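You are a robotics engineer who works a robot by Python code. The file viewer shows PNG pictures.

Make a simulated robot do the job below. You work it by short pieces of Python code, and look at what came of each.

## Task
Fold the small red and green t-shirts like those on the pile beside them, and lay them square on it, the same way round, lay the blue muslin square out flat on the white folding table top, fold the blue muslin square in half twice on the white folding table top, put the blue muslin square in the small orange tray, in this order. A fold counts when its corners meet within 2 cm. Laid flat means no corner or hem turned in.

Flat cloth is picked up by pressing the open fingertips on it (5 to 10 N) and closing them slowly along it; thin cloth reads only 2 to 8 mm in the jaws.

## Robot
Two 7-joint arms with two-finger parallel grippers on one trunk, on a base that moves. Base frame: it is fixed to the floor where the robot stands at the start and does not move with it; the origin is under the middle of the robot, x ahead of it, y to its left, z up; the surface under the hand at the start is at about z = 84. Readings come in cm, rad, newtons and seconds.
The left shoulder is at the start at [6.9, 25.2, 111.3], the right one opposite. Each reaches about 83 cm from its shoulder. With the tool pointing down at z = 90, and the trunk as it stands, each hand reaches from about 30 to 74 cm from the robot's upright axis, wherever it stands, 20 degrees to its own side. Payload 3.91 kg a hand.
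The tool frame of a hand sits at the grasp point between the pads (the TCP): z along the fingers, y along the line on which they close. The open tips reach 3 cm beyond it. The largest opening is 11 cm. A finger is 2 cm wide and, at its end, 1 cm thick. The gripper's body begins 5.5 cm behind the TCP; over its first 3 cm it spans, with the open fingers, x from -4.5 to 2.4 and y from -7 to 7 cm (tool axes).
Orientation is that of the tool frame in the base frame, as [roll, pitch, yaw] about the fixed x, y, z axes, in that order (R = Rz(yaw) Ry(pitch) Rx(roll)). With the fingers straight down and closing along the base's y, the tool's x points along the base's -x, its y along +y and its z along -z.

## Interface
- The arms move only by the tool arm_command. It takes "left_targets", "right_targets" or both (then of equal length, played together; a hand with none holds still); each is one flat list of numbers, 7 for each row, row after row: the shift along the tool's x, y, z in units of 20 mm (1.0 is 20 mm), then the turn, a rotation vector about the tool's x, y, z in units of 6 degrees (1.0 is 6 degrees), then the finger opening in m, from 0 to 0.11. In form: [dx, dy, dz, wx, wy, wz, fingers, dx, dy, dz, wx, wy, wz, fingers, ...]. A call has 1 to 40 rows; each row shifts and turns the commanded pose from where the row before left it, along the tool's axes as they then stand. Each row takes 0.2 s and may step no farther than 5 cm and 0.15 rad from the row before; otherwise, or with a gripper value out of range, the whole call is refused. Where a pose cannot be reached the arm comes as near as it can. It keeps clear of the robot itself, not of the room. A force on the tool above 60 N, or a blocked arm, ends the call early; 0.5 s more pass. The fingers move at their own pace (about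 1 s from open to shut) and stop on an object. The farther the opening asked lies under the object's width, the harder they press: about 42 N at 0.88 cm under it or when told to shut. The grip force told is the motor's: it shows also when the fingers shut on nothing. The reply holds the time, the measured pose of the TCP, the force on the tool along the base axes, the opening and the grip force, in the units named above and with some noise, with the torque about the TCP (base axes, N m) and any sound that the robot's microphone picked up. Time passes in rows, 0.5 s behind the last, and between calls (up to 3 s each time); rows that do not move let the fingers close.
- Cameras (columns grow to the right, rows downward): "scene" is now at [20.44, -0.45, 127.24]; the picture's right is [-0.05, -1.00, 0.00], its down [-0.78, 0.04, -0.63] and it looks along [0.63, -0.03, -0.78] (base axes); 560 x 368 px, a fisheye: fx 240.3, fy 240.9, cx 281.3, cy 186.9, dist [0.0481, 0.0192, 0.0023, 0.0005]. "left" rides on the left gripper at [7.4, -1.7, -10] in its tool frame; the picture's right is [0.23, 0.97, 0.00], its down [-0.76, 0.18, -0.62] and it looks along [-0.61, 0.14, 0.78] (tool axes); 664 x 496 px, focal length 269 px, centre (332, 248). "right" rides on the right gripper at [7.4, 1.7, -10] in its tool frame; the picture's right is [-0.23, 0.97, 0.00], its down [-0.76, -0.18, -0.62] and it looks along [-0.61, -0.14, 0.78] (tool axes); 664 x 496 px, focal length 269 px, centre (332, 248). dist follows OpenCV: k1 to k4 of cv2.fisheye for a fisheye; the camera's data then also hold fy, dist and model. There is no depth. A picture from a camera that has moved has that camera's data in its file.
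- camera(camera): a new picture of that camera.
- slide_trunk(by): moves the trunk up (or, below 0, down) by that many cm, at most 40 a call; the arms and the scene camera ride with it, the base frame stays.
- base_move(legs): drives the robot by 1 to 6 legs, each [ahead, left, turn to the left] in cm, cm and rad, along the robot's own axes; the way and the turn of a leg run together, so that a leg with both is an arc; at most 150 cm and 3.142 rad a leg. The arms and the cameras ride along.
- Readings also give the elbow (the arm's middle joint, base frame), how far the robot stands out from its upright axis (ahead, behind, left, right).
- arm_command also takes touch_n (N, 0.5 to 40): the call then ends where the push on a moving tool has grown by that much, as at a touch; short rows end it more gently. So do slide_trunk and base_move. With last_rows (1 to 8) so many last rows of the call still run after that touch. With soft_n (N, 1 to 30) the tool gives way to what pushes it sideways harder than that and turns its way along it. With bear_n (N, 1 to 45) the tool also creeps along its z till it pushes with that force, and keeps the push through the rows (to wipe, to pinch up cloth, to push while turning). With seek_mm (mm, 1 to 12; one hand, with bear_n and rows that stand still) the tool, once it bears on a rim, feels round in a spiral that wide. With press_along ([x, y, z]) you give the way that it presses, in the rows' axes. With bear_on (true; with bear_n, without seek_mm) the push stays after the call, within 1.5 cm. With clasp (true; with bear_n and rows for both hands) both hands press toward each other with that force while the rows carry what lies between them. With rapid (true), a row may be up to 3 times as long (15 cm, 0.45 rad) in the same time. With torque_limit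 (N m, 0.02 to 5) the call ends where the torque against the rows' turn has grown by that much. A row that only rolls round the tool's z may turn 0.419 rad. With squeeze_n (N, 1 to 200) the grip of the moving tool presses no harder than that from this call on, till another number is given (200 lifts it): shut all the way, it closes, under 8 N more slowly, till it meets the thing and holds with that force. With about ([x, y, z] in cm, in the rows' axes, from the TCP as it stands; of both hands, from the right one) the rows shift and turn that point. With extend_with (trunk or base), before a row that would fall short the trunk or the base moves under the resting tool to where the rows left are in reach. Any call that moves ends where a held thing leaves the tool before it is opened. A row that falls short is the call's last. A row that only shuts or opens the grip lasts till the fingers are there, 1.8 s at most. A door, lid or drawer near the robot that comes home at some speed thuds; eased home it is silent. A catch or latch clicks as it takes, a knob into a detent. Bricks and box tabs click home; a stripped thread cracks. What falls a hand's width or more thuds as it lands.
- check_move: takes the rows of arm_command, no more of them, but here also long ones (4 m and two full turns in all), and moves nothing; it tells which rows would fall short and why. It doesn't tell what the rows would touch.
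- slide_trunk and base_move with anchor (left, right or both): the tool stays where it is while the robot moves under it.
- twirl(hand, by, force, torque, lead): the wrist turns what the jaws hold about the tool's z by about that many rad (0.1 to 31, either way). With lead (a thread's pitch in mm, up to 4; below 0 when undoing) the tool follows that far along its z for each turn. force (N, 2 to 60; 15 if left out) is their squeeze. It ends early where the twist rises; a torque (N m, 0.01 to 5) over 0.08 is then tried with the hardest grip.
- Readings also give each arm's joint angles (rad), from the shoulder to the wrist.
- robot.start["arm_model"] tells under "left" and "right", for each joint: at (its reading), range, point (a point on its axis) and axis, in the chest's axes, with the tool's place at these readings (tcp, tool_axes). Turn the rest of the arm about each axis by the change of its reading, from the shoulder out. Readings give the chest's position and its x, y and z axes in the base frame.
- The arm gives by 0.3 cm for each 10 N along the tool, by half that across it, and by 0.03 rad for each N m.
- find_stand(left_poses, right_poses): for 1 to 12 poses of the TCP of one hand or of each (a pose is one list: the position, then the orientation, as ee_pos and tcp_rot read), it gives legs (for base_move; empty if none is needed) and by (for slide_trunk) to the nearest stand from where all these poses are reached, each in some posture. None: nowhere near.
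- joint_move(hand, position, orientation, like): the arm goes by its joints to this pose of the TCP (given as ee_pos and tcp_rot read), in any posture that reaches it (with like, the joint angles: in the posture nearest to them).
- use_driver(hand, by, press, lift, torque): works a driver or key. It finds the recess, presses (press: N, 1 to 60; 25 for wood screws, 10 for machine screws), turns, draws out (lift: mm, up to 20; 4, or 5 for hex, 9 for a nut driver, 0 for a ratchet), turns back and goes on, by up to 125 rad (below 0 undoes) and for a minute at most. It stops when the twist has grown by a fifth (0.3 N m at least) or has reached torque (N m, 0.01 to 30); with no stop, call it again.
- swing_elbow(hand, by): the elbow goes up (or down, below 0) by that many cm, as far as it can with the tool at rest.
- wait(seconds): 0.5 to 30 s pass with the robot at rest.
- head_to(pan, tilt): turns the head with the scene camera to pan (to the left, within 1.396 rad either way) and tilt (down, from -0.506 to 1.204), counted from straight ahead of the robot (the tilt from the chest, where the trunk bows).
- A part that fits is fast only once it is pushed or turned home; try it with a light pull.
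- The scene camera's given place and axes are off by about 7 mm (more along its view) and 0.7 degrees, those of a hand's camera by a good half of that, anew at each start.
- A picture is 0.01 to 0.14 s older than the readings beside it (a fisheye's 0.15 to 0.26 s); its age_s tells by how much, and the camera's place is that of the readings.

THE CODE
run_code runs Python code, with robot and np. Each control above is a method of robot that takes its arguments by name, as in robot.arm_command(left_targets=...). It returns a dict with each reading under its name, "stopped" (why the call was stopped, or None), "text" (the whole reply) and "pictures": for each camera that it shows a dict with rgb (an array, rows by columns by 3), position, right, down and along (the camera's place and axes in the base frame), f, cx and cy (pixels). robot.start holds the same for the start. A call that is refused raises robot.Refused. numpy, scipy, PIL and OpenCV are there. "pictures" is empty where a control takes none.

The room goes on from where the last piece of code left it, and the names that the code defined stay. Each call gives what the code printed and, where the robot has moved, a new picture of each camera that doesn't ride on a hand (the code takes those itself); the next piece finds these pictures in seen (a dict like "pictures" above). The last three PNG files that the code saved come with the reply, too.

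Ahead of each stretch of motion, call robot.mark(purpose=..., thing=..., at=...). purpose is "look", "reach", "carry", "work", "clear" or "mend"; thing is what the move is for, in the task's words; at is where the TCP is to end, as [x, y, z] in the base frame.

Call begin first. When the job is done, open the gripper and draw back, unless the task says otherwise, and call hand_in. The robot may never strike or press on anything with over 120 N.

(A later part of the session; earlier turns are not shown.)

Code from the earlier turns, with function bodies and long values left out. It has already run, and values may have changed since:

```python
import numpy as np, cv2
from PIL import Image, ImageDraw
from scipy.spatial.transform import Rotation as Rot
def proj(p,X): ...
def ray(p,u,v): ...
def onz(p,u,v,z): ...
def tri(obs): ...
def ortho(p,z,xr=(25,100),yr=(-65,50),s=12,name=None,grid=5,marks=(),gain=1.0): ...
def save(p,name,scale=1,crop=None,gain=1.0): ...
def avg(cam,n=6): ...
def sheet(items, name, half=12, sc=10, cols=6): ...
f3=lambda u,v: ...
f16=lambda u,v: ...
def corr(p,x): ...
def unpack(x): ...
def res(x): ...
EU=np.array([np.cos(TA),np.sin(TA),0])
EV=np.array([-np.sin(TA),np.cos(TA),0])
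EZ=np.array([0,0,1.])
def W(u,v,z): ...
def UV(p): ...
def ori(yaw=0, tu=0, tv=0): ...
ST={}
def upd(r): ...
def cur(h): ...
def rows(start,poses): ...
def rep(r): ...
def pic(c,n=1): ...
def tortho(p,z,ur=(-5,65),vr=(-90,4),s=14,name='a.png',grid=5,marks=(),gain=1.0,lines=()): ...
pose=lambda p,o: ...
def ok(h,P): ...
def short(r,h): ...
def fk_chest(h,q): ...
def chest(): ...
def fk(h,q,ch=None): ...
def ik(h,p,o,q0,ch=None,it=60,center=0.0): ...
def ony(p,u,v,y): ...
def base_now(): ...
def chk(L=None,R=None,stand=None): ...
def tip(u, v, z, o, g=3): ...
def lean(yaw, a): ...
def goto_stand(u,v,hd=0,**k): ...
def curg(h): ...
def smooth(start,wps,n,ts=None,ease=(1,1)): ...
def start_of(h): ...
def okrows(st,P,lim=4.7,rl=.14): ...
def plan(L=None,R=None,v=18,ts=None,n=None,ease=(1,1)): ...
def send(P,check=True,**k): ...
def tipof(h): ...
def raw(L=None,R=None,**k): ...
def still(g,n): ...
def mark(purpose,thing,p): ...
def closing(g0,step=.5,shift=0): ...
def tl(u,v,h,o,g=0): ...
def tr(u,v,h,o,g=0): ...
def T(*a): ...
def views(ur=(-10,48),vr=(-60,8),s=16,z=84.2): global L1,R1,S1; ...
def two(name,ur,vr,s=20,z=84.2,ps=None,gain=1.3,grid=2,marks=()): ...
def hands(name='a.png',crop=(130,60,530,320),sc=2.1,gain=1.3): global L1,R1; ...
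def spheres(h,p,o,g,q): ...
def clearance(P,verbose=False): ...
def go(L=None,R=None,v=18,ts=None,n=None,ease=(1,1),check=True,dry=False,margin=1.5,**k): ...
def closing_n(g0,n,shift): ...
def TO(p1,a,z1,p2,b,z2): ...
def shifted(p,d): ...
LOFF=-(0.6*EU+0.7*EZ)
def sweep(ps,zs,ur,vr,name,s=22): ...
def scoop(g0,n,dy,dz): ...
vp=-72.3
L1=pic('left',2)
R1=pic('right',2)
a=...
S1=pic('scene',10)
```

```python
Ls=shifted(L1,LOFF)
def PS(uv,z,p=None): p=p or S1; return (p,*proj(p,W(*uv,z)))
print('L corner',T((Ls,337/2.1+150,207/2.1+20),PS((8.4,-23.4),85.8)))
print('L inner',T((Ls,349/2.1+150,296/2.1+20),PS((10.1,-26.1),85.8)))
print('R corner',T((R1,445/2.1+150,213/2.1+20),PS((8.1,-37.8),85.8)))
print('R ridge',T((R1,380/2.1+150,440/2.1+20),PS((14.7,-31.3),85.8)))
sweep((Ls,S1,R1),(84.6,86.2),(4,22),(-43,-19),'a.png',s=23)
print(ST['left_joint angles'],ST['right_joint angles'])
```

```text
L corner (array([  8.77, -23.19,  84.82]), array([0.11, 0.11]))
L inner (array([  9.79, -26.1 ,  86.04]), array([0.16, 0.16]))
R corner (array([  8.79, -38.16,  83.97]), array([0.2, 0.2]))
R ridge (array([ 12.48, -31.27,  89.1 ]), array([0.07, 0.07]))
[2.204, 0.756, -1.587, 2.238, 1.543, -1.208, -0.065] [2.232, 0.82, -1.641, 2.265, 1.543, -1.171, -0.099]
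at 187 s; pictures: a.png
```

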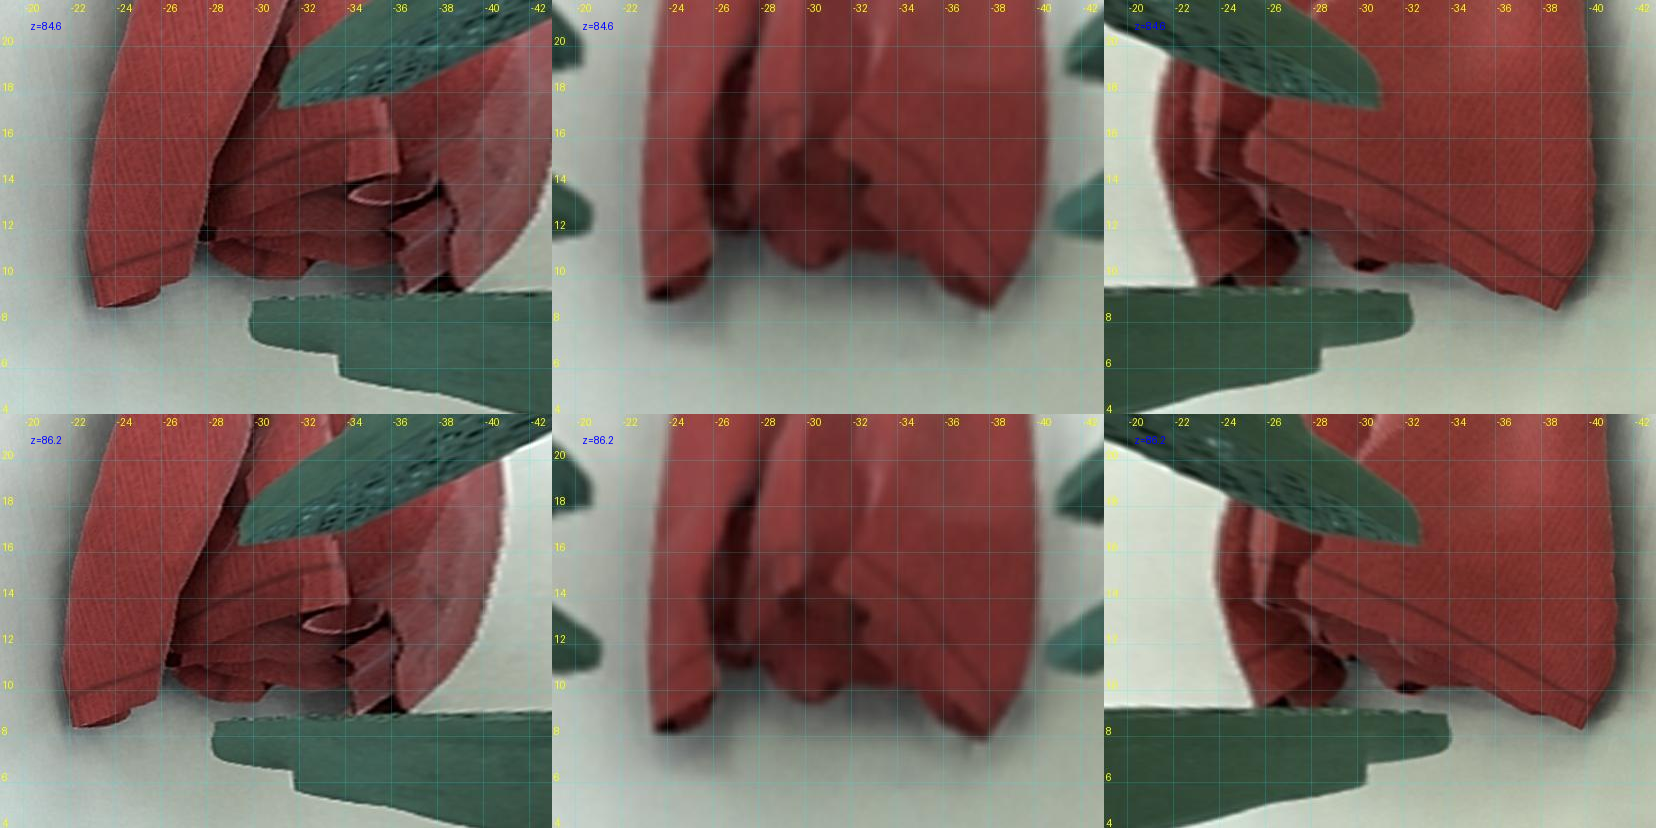

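```python
def side(h,al,roll):
    # fingers point inward (toward the other hand) leaning al from vertical; roll>0 turns like cloth flipped up and away (+u)
    s=1 if h=='left' else -1
    o=ori(0,0,-s*al)
    return o*Rot.from_rotvec(np.radians(-s*roll)*np.array([0,0,1.]))
for h in('left','right'):
    print(h,[np.round(np.r_[side(h,75,r).apply([1,0,0])@EU,side(h,75,r).apply([1,0,0])[2]],2) for r in(0,45,90,180)])
def simq(P):
    for h in P:
        q=np.array(ST[h+'_joint angles']);out=[]
        for p,o,g in P[h]:
            q,e,er,pts=ik(h,np.asarray(p),o,q,it=15);out.append(np.r_[q,e,er])
        out=np.array(out);print(h,'min',out.min(0),'\n     max',out.max(0))
pp=[(10.5,7.3,6,35,0),(10.5,7,0.8,35,0),(12,7,7,55,30),(24,7,16,70,90),(35,7,8,55,150),(38,7,2,40,180)]
cc=-30.5
P=plan(L=[tl(u,cc+w,h,side('left',al,ro)) for u,w,h,al,ro in pp],R=[tr(u,cc-w,h,side('right',al,ro)) for u,w,h,al,ro in pp],v=20)
simq(P);print(len(P['left']),clearance(P))
print(robot.check_move(**{h+'_targets':rows(cur(h),p[::2]+p[-1:]) for h,p in P.items()})['text'])
```

```text
left [array([-1.,  0.]), array([-0.71,  0.68]), array([-0.  ,  0.97]), array([1., 0.])]
right [array([-1., -0.]), array([-0.71,  0.68]), array([-0.  ,  0.97]), array([1., 0.])]
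left min [ 1.86  0.01 -2.19  0.21  1.56 -1.33 -0.03  0.    0.  ] 
     max [ 2.2   0.95 -1.45  2.23  2.86 -0.71  3.    0.43  0.15]
right min [ 1.89  0.07 -2.2   0.32  1.56 -1.27 -0.07  0.    0.  ] 
     max [ 2.23  0.98 -1.51  2.26  2.86 -0.68  3.    0.4   0.15]
40 (array([15.17, 14.41, 13.51, 12.76, 12.16, 11.73, 11.48, 11.4 , 11.49, 11.75, 12.08, 12.04, 11.97, 11.58, 11.38, 11.44, 11.71, 12.05, 12.32, 12.49, 12.65,
       12.8 , 12.94, 13.06, 13.16, 13.24, 13.29, 13.24, 13.15, 13.05, 12.93, 12.8 , 12.65, 12.5 , 12.34, 12.18, 12.01, 11.83, 11.69, 11.63]), np.float64(3.7406836341082226))
every row is in reach
at 187 s; pictures: scene
```

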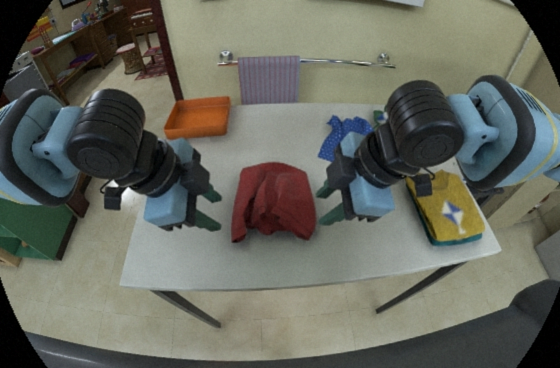

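```python
oL=side('left',35,0);oR=side('right',35,0)
mark('mend','red t-shirt',tr(11.2,-38.2,1.7,oR))
go(L=[tl(11.2,-21.5,6.5,side('left',33,0),4.4),tl(11.2,-23.5,2.4,oL,4.4)],R=[tr(11.2,-40.7,6.5,side('right',33,0),4.4),tr(11.2,-38.7,2.4,oR,4.4)],ts=[3,4],v=20)
r=raw(L=still(4.4,6),R=still(4.4,6),bear_n=3)
hands('b.png')
r=raw(L=scoop(4.4,9,2.0,0),R=scoop(4.4,9,-2.0,0),bear_n=3)
hands()
```

```text
clear min 9.0 at row 18/18, end 9.0; body over table 5.6
t=191.1 stop=None
 l pos [42.42 17.64 89.36] uv [ 11.22 -21.78] F [ 0.5 -0.9 -0.1] open 4.35 grip 0 elbow [ 27.7   55.82 108.31]
 r pos [43.74 -1.01 88.59] uv [ 11.22 -40.48] F [-0.1 -0.2 -0.1] open 4.42 grip 0 elbow [ 33.39 -40.21 109.4 ]
 base [-0.66, 6.38, 0.073] chest [4.6, 6.62, 112.22]
 rows 18
t=192.6 stop=None
 l pos [42.45 17.09 88.75] uv [ 11.21 -22.33] F [ 0.7 -0.9 -0.3] open 4.35 grip 0 elbow [ 27.99  55.39 107.9 ]
 r pos [43.73 -0.64 88.13] uv [ 11.23 -40.11] F [-0.1 -1.2  1.8] open 4.42 grip 0 elbow [ 33.7  -39.91 109.1 ]
 base [-0.66, 6.38, 0.073] chest [4.59, 6.6, 112.22]
 tips [ 11.21 -24.05  86.29] [ 11.22 -38.38  85.68]
t=195.2 stop=None
 l pos [42.33 18.33 87.59] uv [ 11.18 -21.09] F [ 1.  -5.6  8.3] open 0.33 grip 42 elbow [ 26.89  56.3  107.12]
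 r pos [43.75 -1.91 86.95] uv [ 11.16 -41.38] F [0.1 2.  8.9] open 0.28 grip 42 elbow [ 32.79 -40.79 108.41]
 base [-0.66, 6.38, 0.073] chest [4.51, 6.6, 112.25]
 tips [ 11.19 -22.85  85.16] [ 11.16 -39.63  84.51]
at 195 s; pictures: scene, b.png, a.png
```

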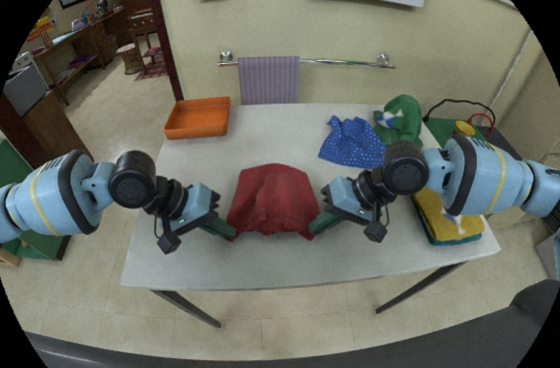

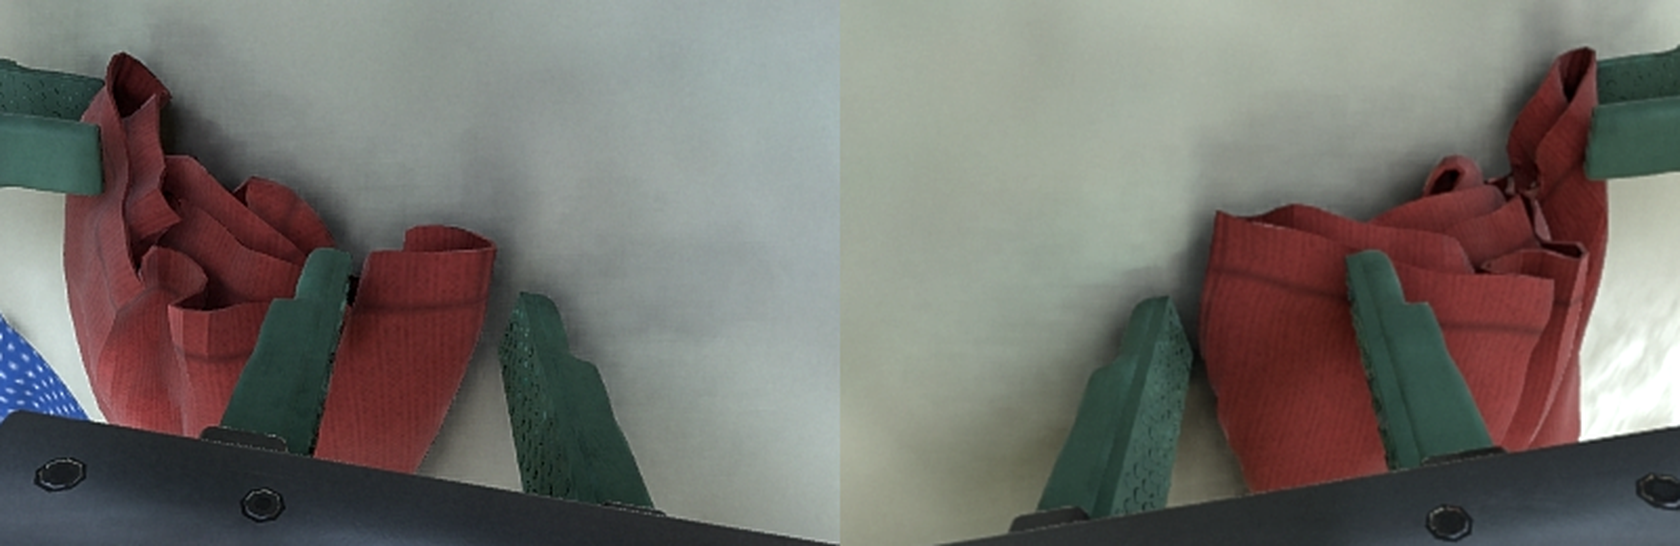

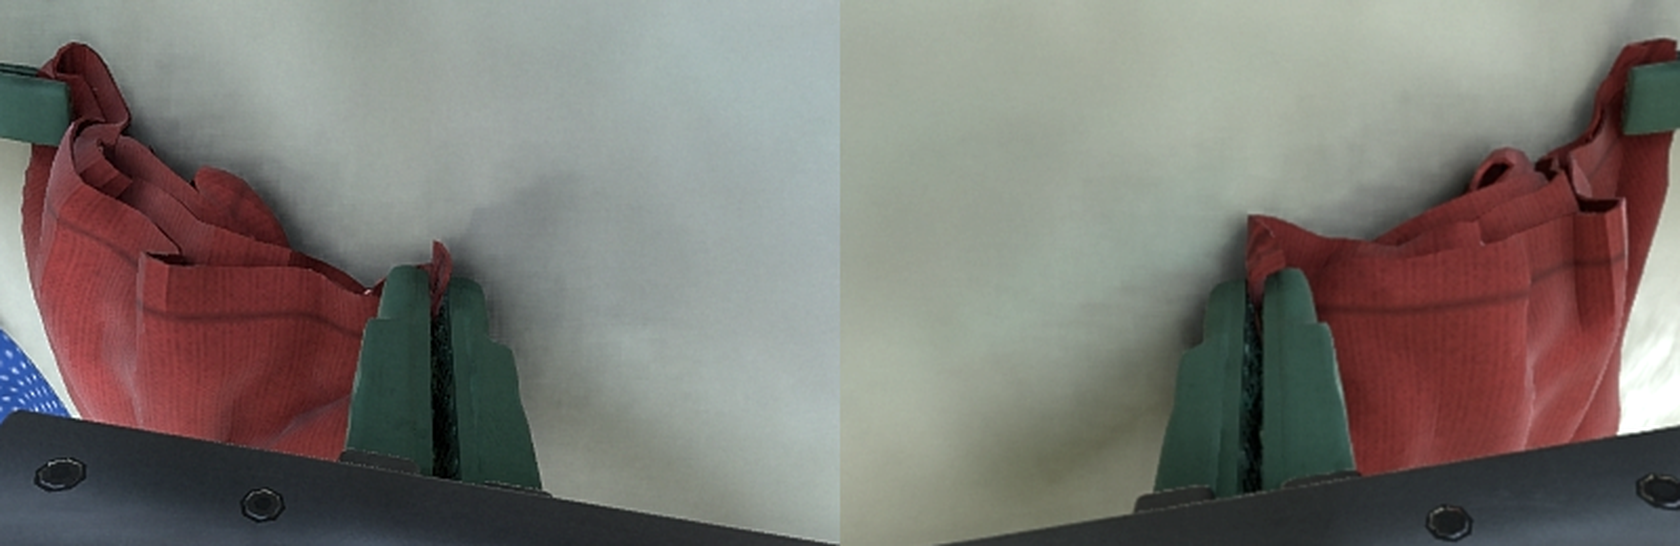

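```python
cc=-31.2
pp=[(11.5,8.5,3,38,5),(14,9.2,10,52,45),(19,10,19,65,90)]
mark('mend','red t-shirt',tr(19,cc-10,19,side('right',65,90)))
go(L=[tl(u+.3,cc+w,h,side('left',al,ro)) for u,w,h,al,ro in pp],R=[tr(u-.3,cc-w,h,side('right',al,ro)) for u,w,h,al,ro in pp],v=12)
def look3(crop=(130,0,430,300),sc=3.6):
    global S1,L1,R1
    S1=pic('scene',6);save(S1,'c.png',sc,crop=crop,gain=1.4)
    L1=pic('left',2);R1=pic('right',2);Image.fromarray(np.clip(np.hstack([L1['rgb'][:340],R1['rgb'][:340]])*1.3,0,255).astype(np.uint8)).resize((1726,442),Image.LANCZOS).save('a.png')
look3()
```

```text
clear min 14.4 at row 1/14, end 19.2; body over table 4.7
t=198.4 stop=None
 l pos [ 50.32  21.42 104.37] uv [ 19.37 -18.57] F [ 0.7 -1.2  0.1] open 0.30 grip 42 elbow [ 25.31  57.88 110.21]
 r pos [ 51.49  -3.84 103.83] uv [ 18.74 -43.85] F [ 0.  -0.3 -0.6] open 0.28 grip 42 elbow [ 30.89 -42.9  111.49]
 base [-0.66, 6.38, 0.073] chest [4.54, 6.61, 112.42]
 rows 14
at 199 s; pictures: scene, c.png, a.png
```

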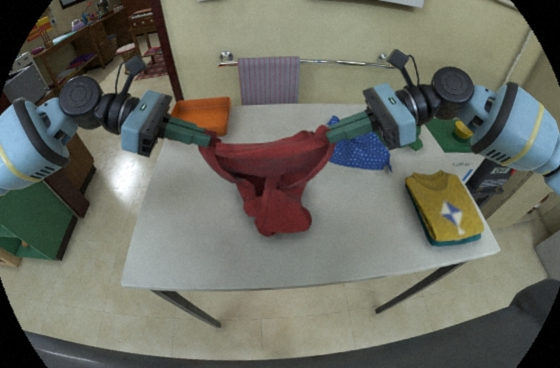

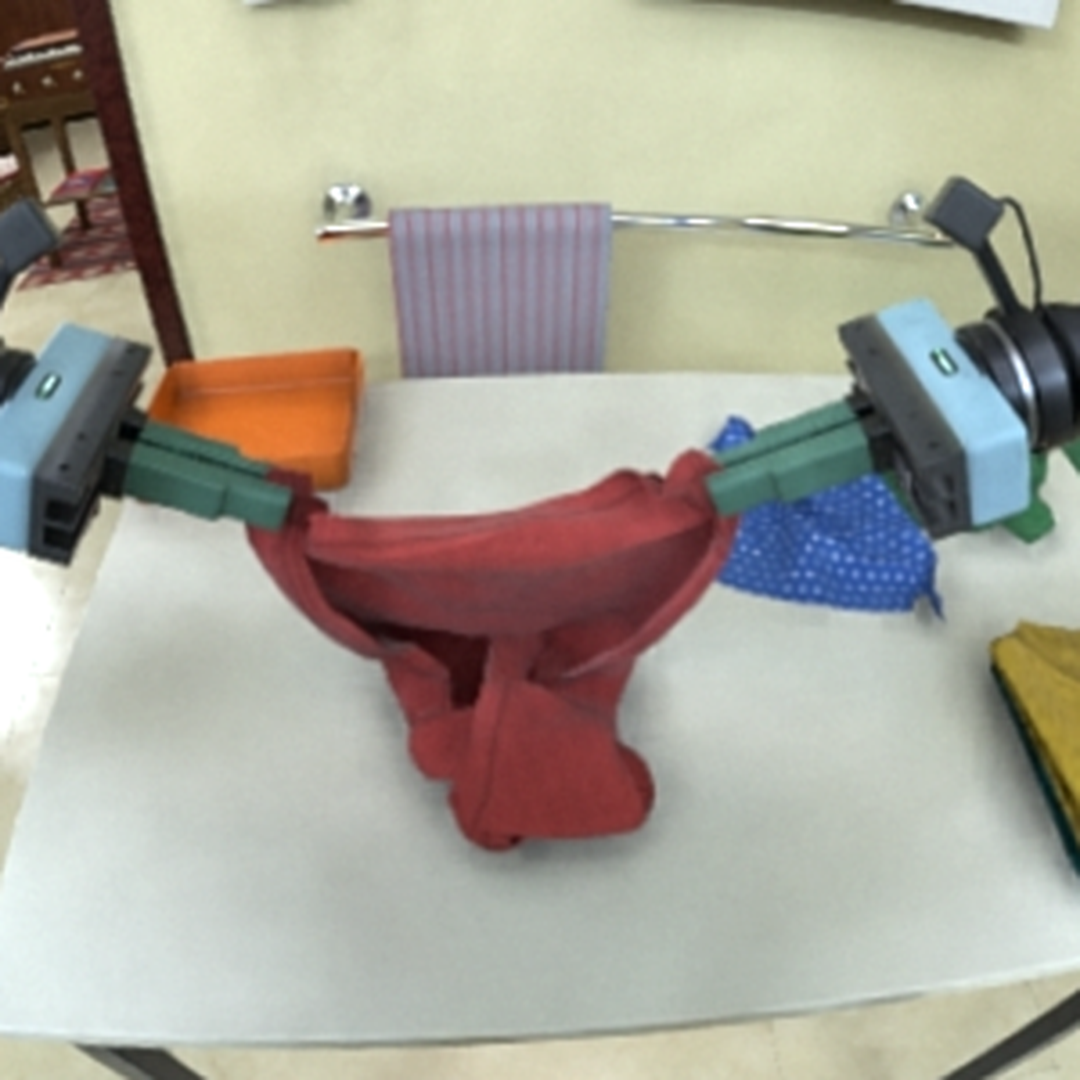

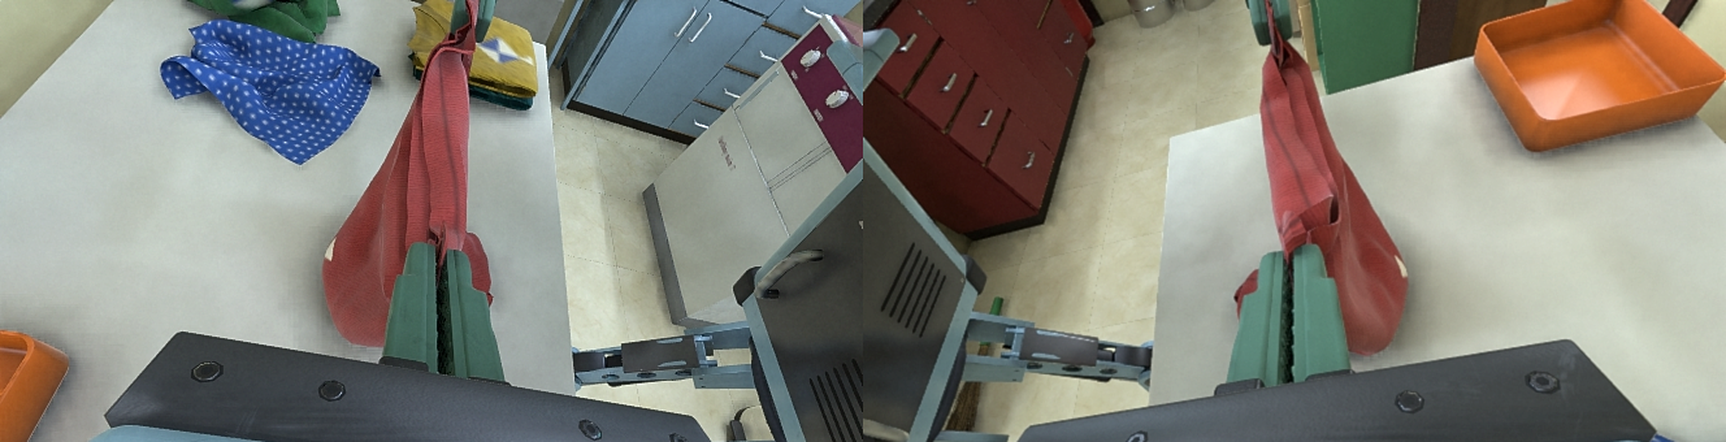

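```python
mark('mend','red t-shirt',tr(20,cc-10.7,44,side('right',70,90)))
go(L=[tl(20.3,cc+10.6,44,side('left',72,90))],R=[tr(19.7,cc-10.6,44,side('right',72,90))],v=18)
def shake(ds,**k):
    P={}
    for h in('left','right'):
        p,o=cur(h);P[h]=[(p+d[0]*EU+d[1]*EV+d[2]*EZ,o,0) for d in ds]
    return send(P,rapid=True,**k)
look3((130,0,430,300))
Image.open('c.png').save('b.png')
shake([(0,0,8),(0,0,-2),(0,0,8),(0,0,-2),(0,0,0),(0,0,0)])
look3((130,0,430,300))
```

```text
clear min 19.2 at row 1/9, end 20.5; body over table 19.9
t=201.1 stop=None
 l pos [ 51.2   22.22 129.44] uv [ 20.31 -17.84] F [ 0.7 -1.6 -0.5] open 0.30 grip 42 elbow [ 28.02  54.41 119.  ]
 r pos [ 52.62  -4.67 128.65] uv [ 19.81 -44.76] F [ 0.  -0.1 -1. ] open 0.28 grip 42 elbow [ 33.69 -39.   117.99]
 base [-0.66, 6.38, 0.073] chest [4.6, 6.6, 112.23]
 rows 9
t=206.1 stop=None
 l pos [ 51.22  22.25 129.44] uv [ 20.33 -17.81] F [ 0.8 -1.8 -0.5] open 0.30 grip 42 elbow [ 28.3   54.22 118.51]
 r pos [ 52.7   -4.77 128.61] uv [ 19.89 -44.86] F [ 0.2 -0.3 -0.6] open 0.28 grip 42 elbow [ 34.09 -38.71 117.19]
 base [-0.66, 6.38, 0.073] chest [4.58, 6.61, 112.24]
 rows 6
at 208 s; pictures: scene, b.png, c.png, a.png
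```

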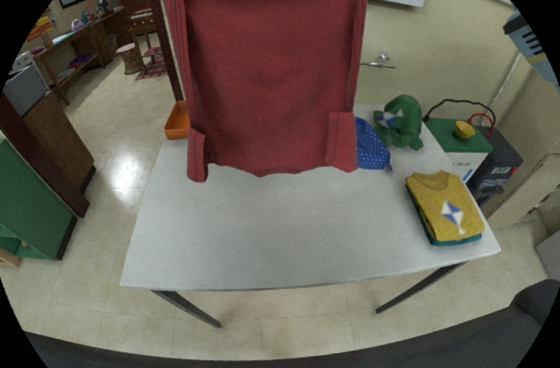

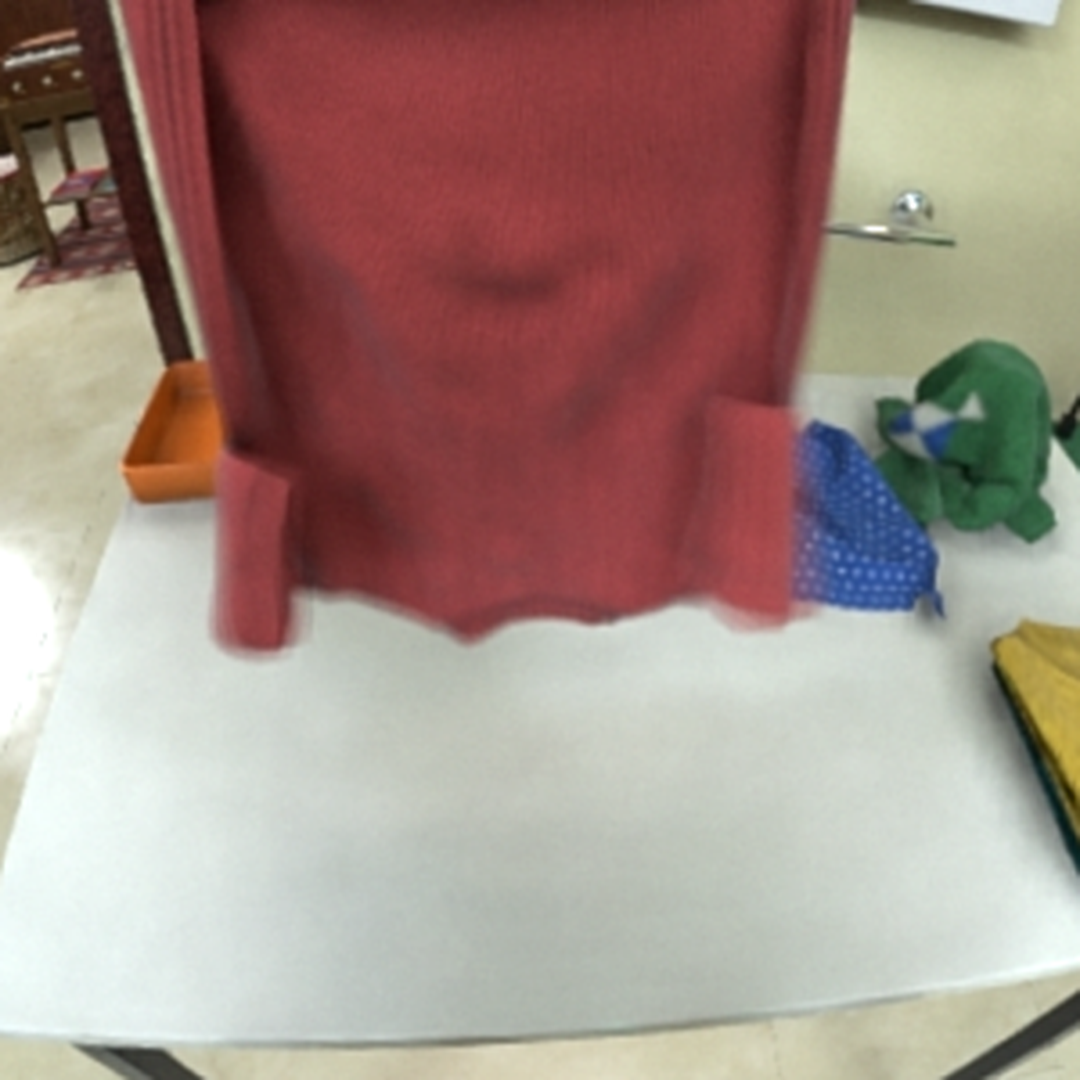

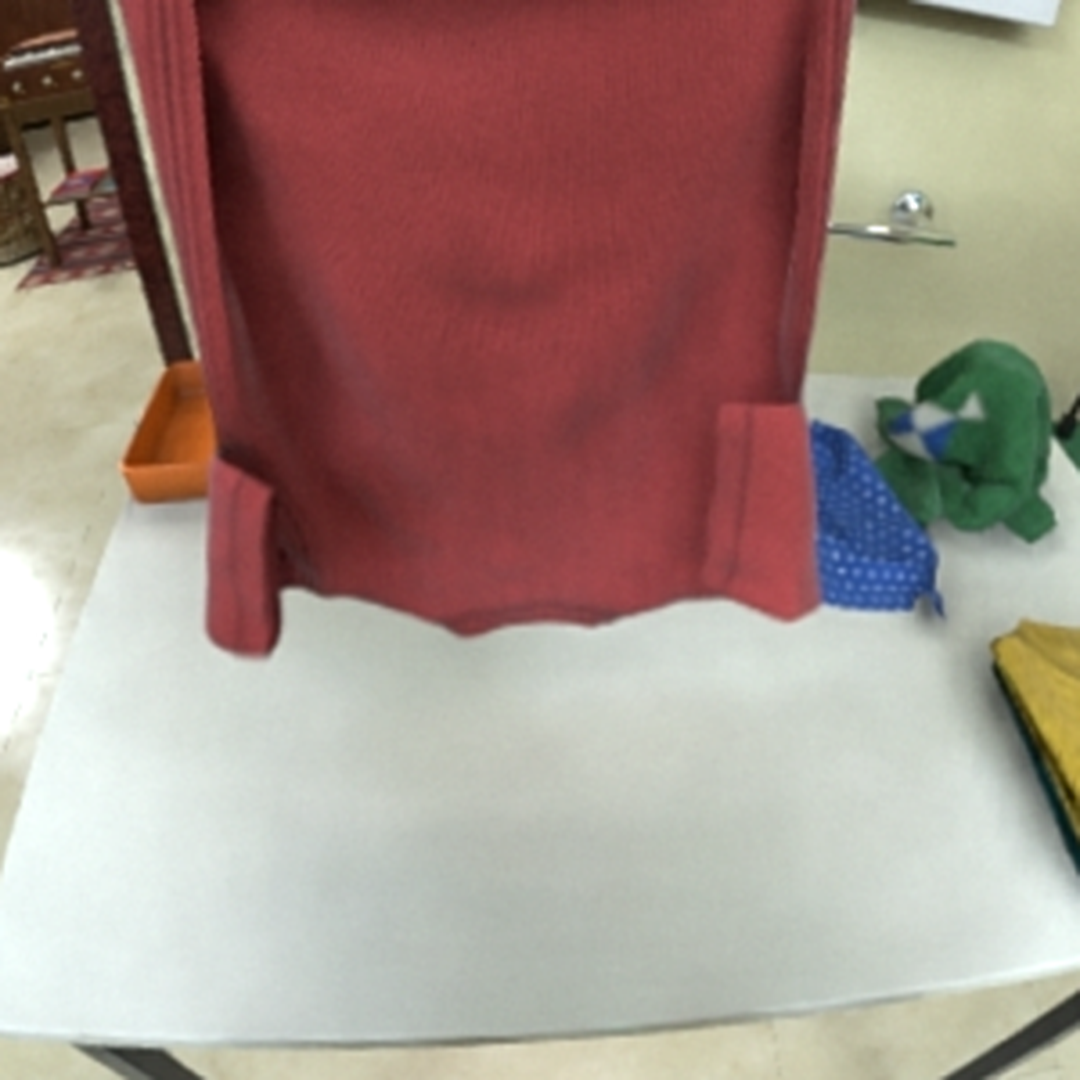

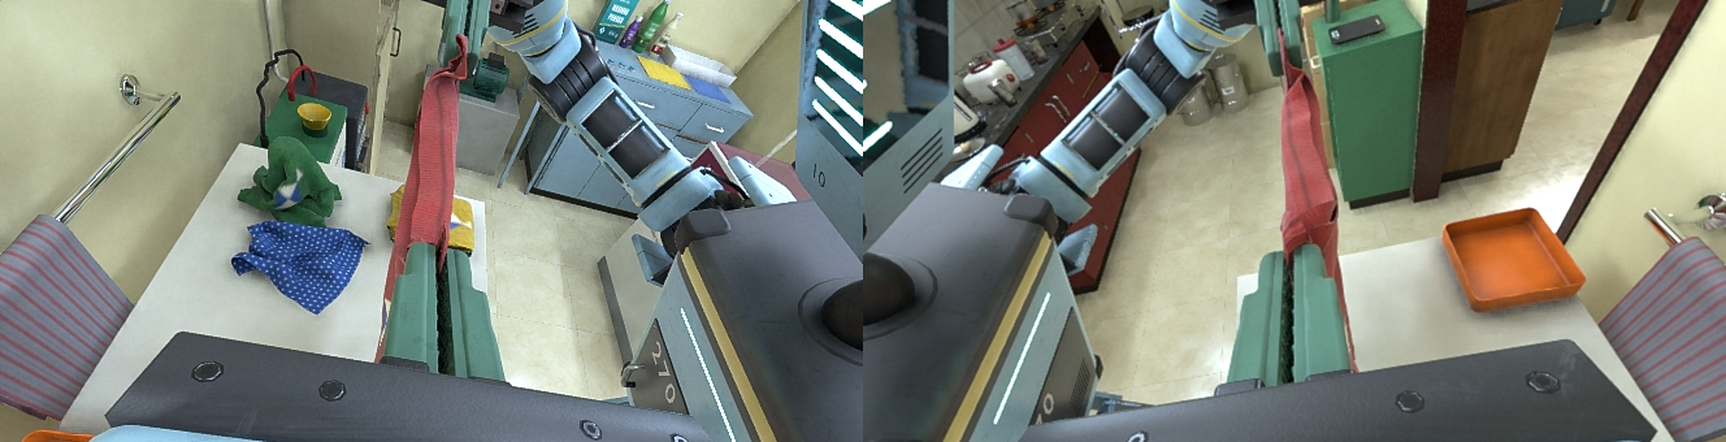

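```python
def side2(h,al,roll,tu): return Rot.from_rotvec(np.radians(-tu)*EV)*side(h,al,roll)
c2=-29.0
pp=[(8,43.5,72,90,0,-30.3),(-.5,40.5,72,90,0,-29.5),(0,30,70,95,0,c2),(12,20.5,60,115,3,c2),(26,9.5,42,140,8,c2),(37.3,2.0,30,165,12,c2)]
mark('mend','red t-shirt',tr(37.3,c2-10.6,2,side2('right',30,165,12)))
a=dict(L=[tl(u+.5,c+10.6,h,side2('left',al,ro,tu)) for u,h,al,ro,tu,c in pp],R=[tr(u,c-10.6,h,side2('right',al,ro,tu)) for u,h,al,ro,tu,c in pp],v=17)
go(**a)
views(ur=(-6,48),vr=(-60,0),s=18)
```

```text
clear min 18.2 at row 31/31, end 18.2; body over table 5.6
t=214.9 stop=None
 l pos [67.98 24.25 88.93] uv [ 37.19 -17.  ] F [ 0.4 -1.3 -0.5] open 0.30 grip 42 elbow [ 36.    42.28 114.89]
 r pos [69.16  0.21 88.3 ] uv [ 36.66 -41.07] F [-0.2 -0.4 -0.1] open 0.28 grip 42 elbow [ 41.   -22.8  115.59]
 base [-0.67, 6.38, 0.073] chest [4.56, 6.63, 112.35]
 rows 31
at 215 s; pictures: scene, d.png, a.png
```

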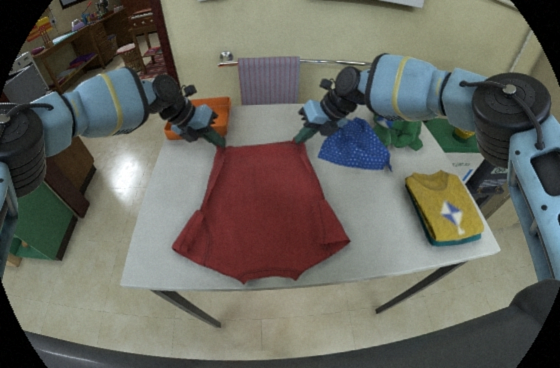

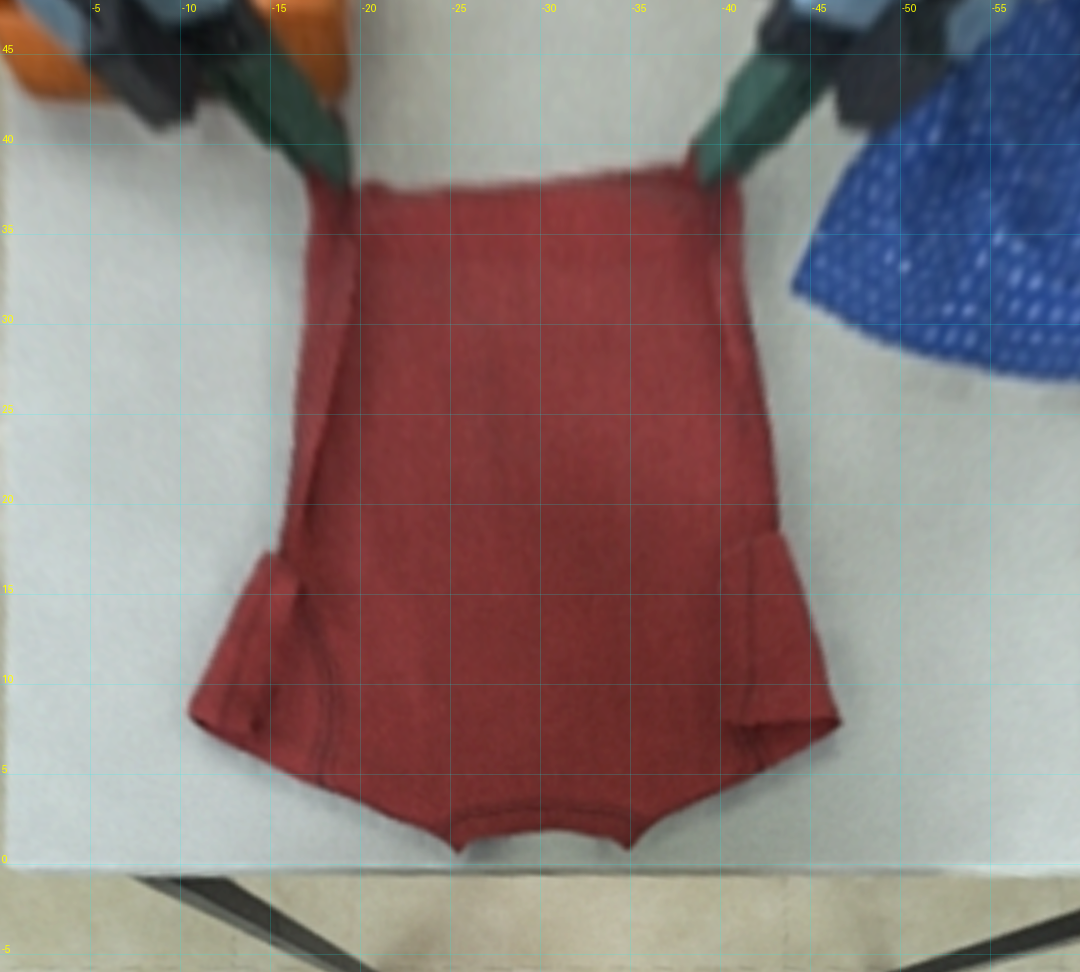

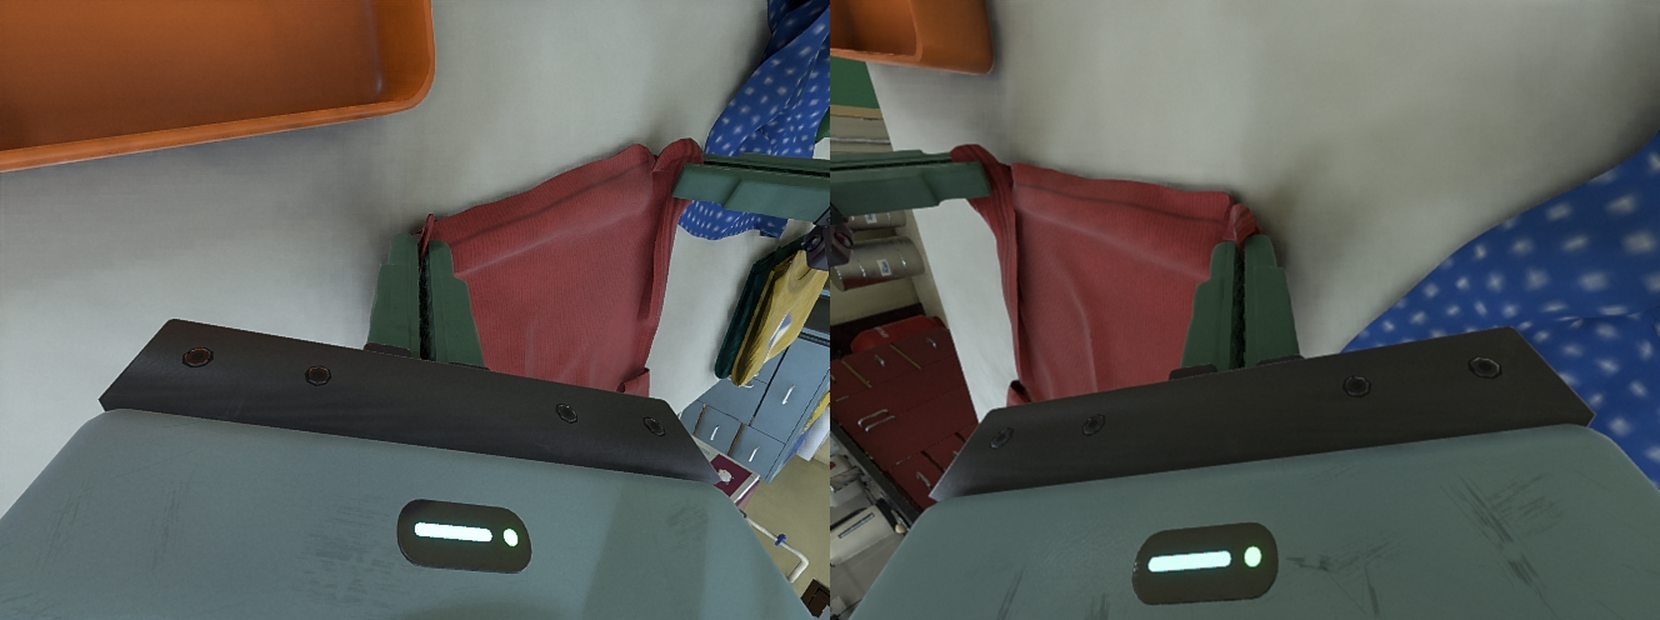

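```python
mark('clear','red t-shirt',tr(22,-34,14,ori(90,0,20)))
go(L=[tl(37.8,c2+10.6,2.0,side2('left',30,165,12),2.8),tl(37.6,c2+11.5,5,side2('left',30,165,12),3.5),tl(35,-19,11,side2('left',22,110,14),3.5),tl(33,-27,11,ori(-10,18,0),3.6)],
   R=[tr(37.3,c2-10.6,2.0,side2('right',30,165,12),2.8),tr(37.1,c2-11.5,5,side2('right',30,165,12),3.5),tr(28,-44,12,ori(145,5,22),4),tr(11,-38,12,lean(100,22),5)],ts=[1.6,2.8,7,13],v=22)
mark('reach','red t-shirt',tr(9,-14,1,lean(100,22)))
goto_stand(-28,-19)
views(ur=(-3,45),vr=(-55,-5),s=20)
```

```text
clear min 6.8 at row 35/35, end 6.8; body over table 5.6
NOT SENT: right hand would fall short: row 10, 11, 12, 13, 14, 15, 16, 17, 18, 19, 20, 21, 22, 23, 24, 25, 26, 27, 28, 29, 30, 31, 32, 33, 34 (row 10: joint 5, 7 at its end (1 is at the shoulder); short by 1.1 cm and 0.087 rad; another posture of the arm reaches the last pose; with extend_with the robot looks for a place from which the rows are in reach)
Traceback (most recent call last):
  File "code70", line 3, in <module>
    go(L=[tl(37.8,c2+10.6,2.0,side2('left',30,165,12),2.8),tl(37.6,c2+11.5,5,side2('left',30,165,12),3.5),tl(35,-19,11,side2('left',22,110,14),3.5),tl(33,-27,11,ori(-10,18,0),3.6)],
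    ~~^^^^^^^^^^^^^^^^^^^^^^^^^^^^^^^^^^^^^^^^^^^^^^^^^^^^^^^^^^^^^^^^^^^^^^^^^^^^^^^^^^^^^^^^^^^^^^^^^^^^^^^^^^^^^^^^^^^^^^^^^^^^^^^^^^^^^^^^^^^^^^^^^^^^^^^^^^^^^^^^^^^^^^^^^^^^^^^
Exception: reach
at 215 s; pictures: scene
```

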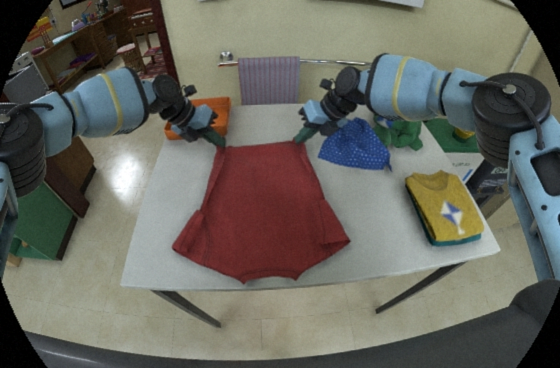

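```python
print(ST['left_joint angles'],ST['right_joint angles'])
mark('clear','red t-shirt',tr(12,-38,12,ori(-85,0,22)))
go(L=[tl(37.8,c2+10.6,2.0,side2('left',30,165,12),2.8),tl(37.6,c2+11.5,5,side2('left',30,165,12),3.5),tl(34,-22,10,ori(155,16,-18),3.5),tl(31,-26,11,ori(150,18,-8),3.6)],
   R=[tr(37.3,c2-10.6,2.0,side2('right',30,165,12),2.8),tr(37.1,c2-11.5,5,side2('right',30,165,12),3.5),tr(26,-43,12,ori(-125,5,24),4),tr(9,-38,12,ori(-85,0,22),5)],ts=[2,3.4,7,13],v=22)
mark('reach','red t-shirt',tr(9,-14,1,ori(-85,0,22)))
goto_stand(-28,-19)
views(ur=(-3,45),vr=(-55,-5),s=20)
```

```text
[2.236, 0.316, -2.241, 0.937, 2.621, -0.836, 3.002] [2.264, 0.272, -2.316, 0.972, 2.686, -0.78, 3.016]
clear min 9.5 at row 16/19, end 9.7; body over table 5.6
NOT SENT: left hand would fall short: row 9, 10, 12, 14, 16, 18 (row 9: joint 3, 7 at its end (1 is at the shoulder); short by 1.2 cm and 0.035 rad; another posture of the arm reaches the last pose; with extend_with the robot looks for a place from which the rows are in reach)
Traceback (most recent call last):
  File "code71", line 4, in <module>
    go(L=[tl(37.8,c2+10.6,2.0,side2('left',30,165,12),2.8),tl(37.6,c2+11.5,5,side2('left',30,165,12),3.5),tl(34,-22,10,ori(155,16,-18),3.5),tl(31,-26,11,ori(150,18,-8),3.6)],
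    ~~^^^^^^^^^^^^^^^^^^^^^^^^^^^^^^^^^^^^^^^^^^^^^^^^^^^^^^^^^^^^^^^^^^^^^^^^^^^^^^^^^^^^^^^^^^^^^^^^^^^^^^^^^^^^^^^^^^^^^^^^^^^^^^^^^^^^^^^^^^^^^^^^^^^^^^^^^^^^^^^^^^^^^^^^
Exception: reach
at 215 s; pictures: scene
```

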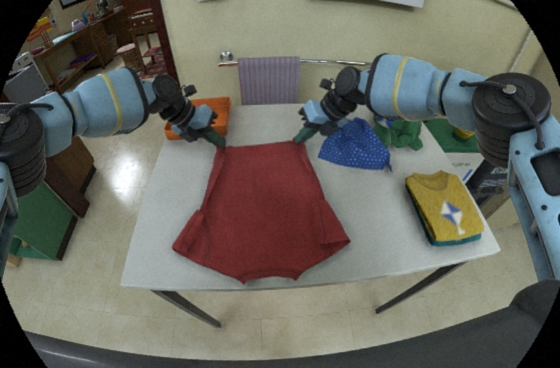

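```python
mark('clear','red t-shirt',tr(9,-38,12,ori(60,0,20)))
go(L=[tl(37.8,c2+10.6,2.0,side2('left',30,165,12),2.8),tl(37.6,c2+11.5,5,side2('left',30,160,12),3.5),tl(35,-18,10,ori(110,12,-20),3.5),tl(33,-21,11,ori(50,16,-10),3.5),tl(33,-25,11,ori(-10,18,0),3.6)],
   R=[tr(37.3,c2-10.6,2.0,side2('right',30,165,12),2.8),tr(37.1,c2-11.5,5,side2('right',30,160,12),3.5),tr(29,-44,12,ori(-95,5,24),4),tr(18,-44,13,ori(-15,3,22),4),tr(8,-40,12,ori(65,0,20),5)],ts=[2,3.4,9,15.5,22],v=22)
mark('reach','red t-shirt',tr(9,-14,1,lean(90,20)))
goto_stand(-28,-19)
views(ur=(-3,45),vr=(-55,-5),s=20)
```

```text
clear min 11.9 at row 28/36, end 13.9; body over table 5.6
t=222.8 stop=None
 l pos [63.47 15.9  98.47] uv [ 32.1  -25.01] F [ 0.4 -0.9 -0.3] open 3.40 grip 0 elbow [ 35.7   36.4  122.31]
 r pos [40.48 -1.85 98.51] uv [  7.9  -41.08] F [-0.1 -0.5 -0.4] open 5.00 grip 0 elbow [ 33.83 -38.31 119.39]
 base [-0.66, 6.38, 0.073] chest [4.62, 6.62, 112.14]
 rows 36
t=224.6 stop=None
 l pos [67.16 27.04 98.47] uv [ 36.57 -14.16] F [-0.2 -1.1 -0.5] open 3.40 grip 0 elbow [ 39.4   47.61 122.3 ]
 r pos [44.23  9.3  98.47] uv [ 12.44 -30.23] F [-0.1 -0.4 -0.7] open 5.00 grip 0 elbow [ 37.49 -27.02 119.49]
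 base [3.37, 17.19, 0.074] chest [8.31, 17.77, 112.14]
stand [-27.76 -19.46] 0.1698876839680912
at 225 s; pictures: scene, d.png, a.png
```

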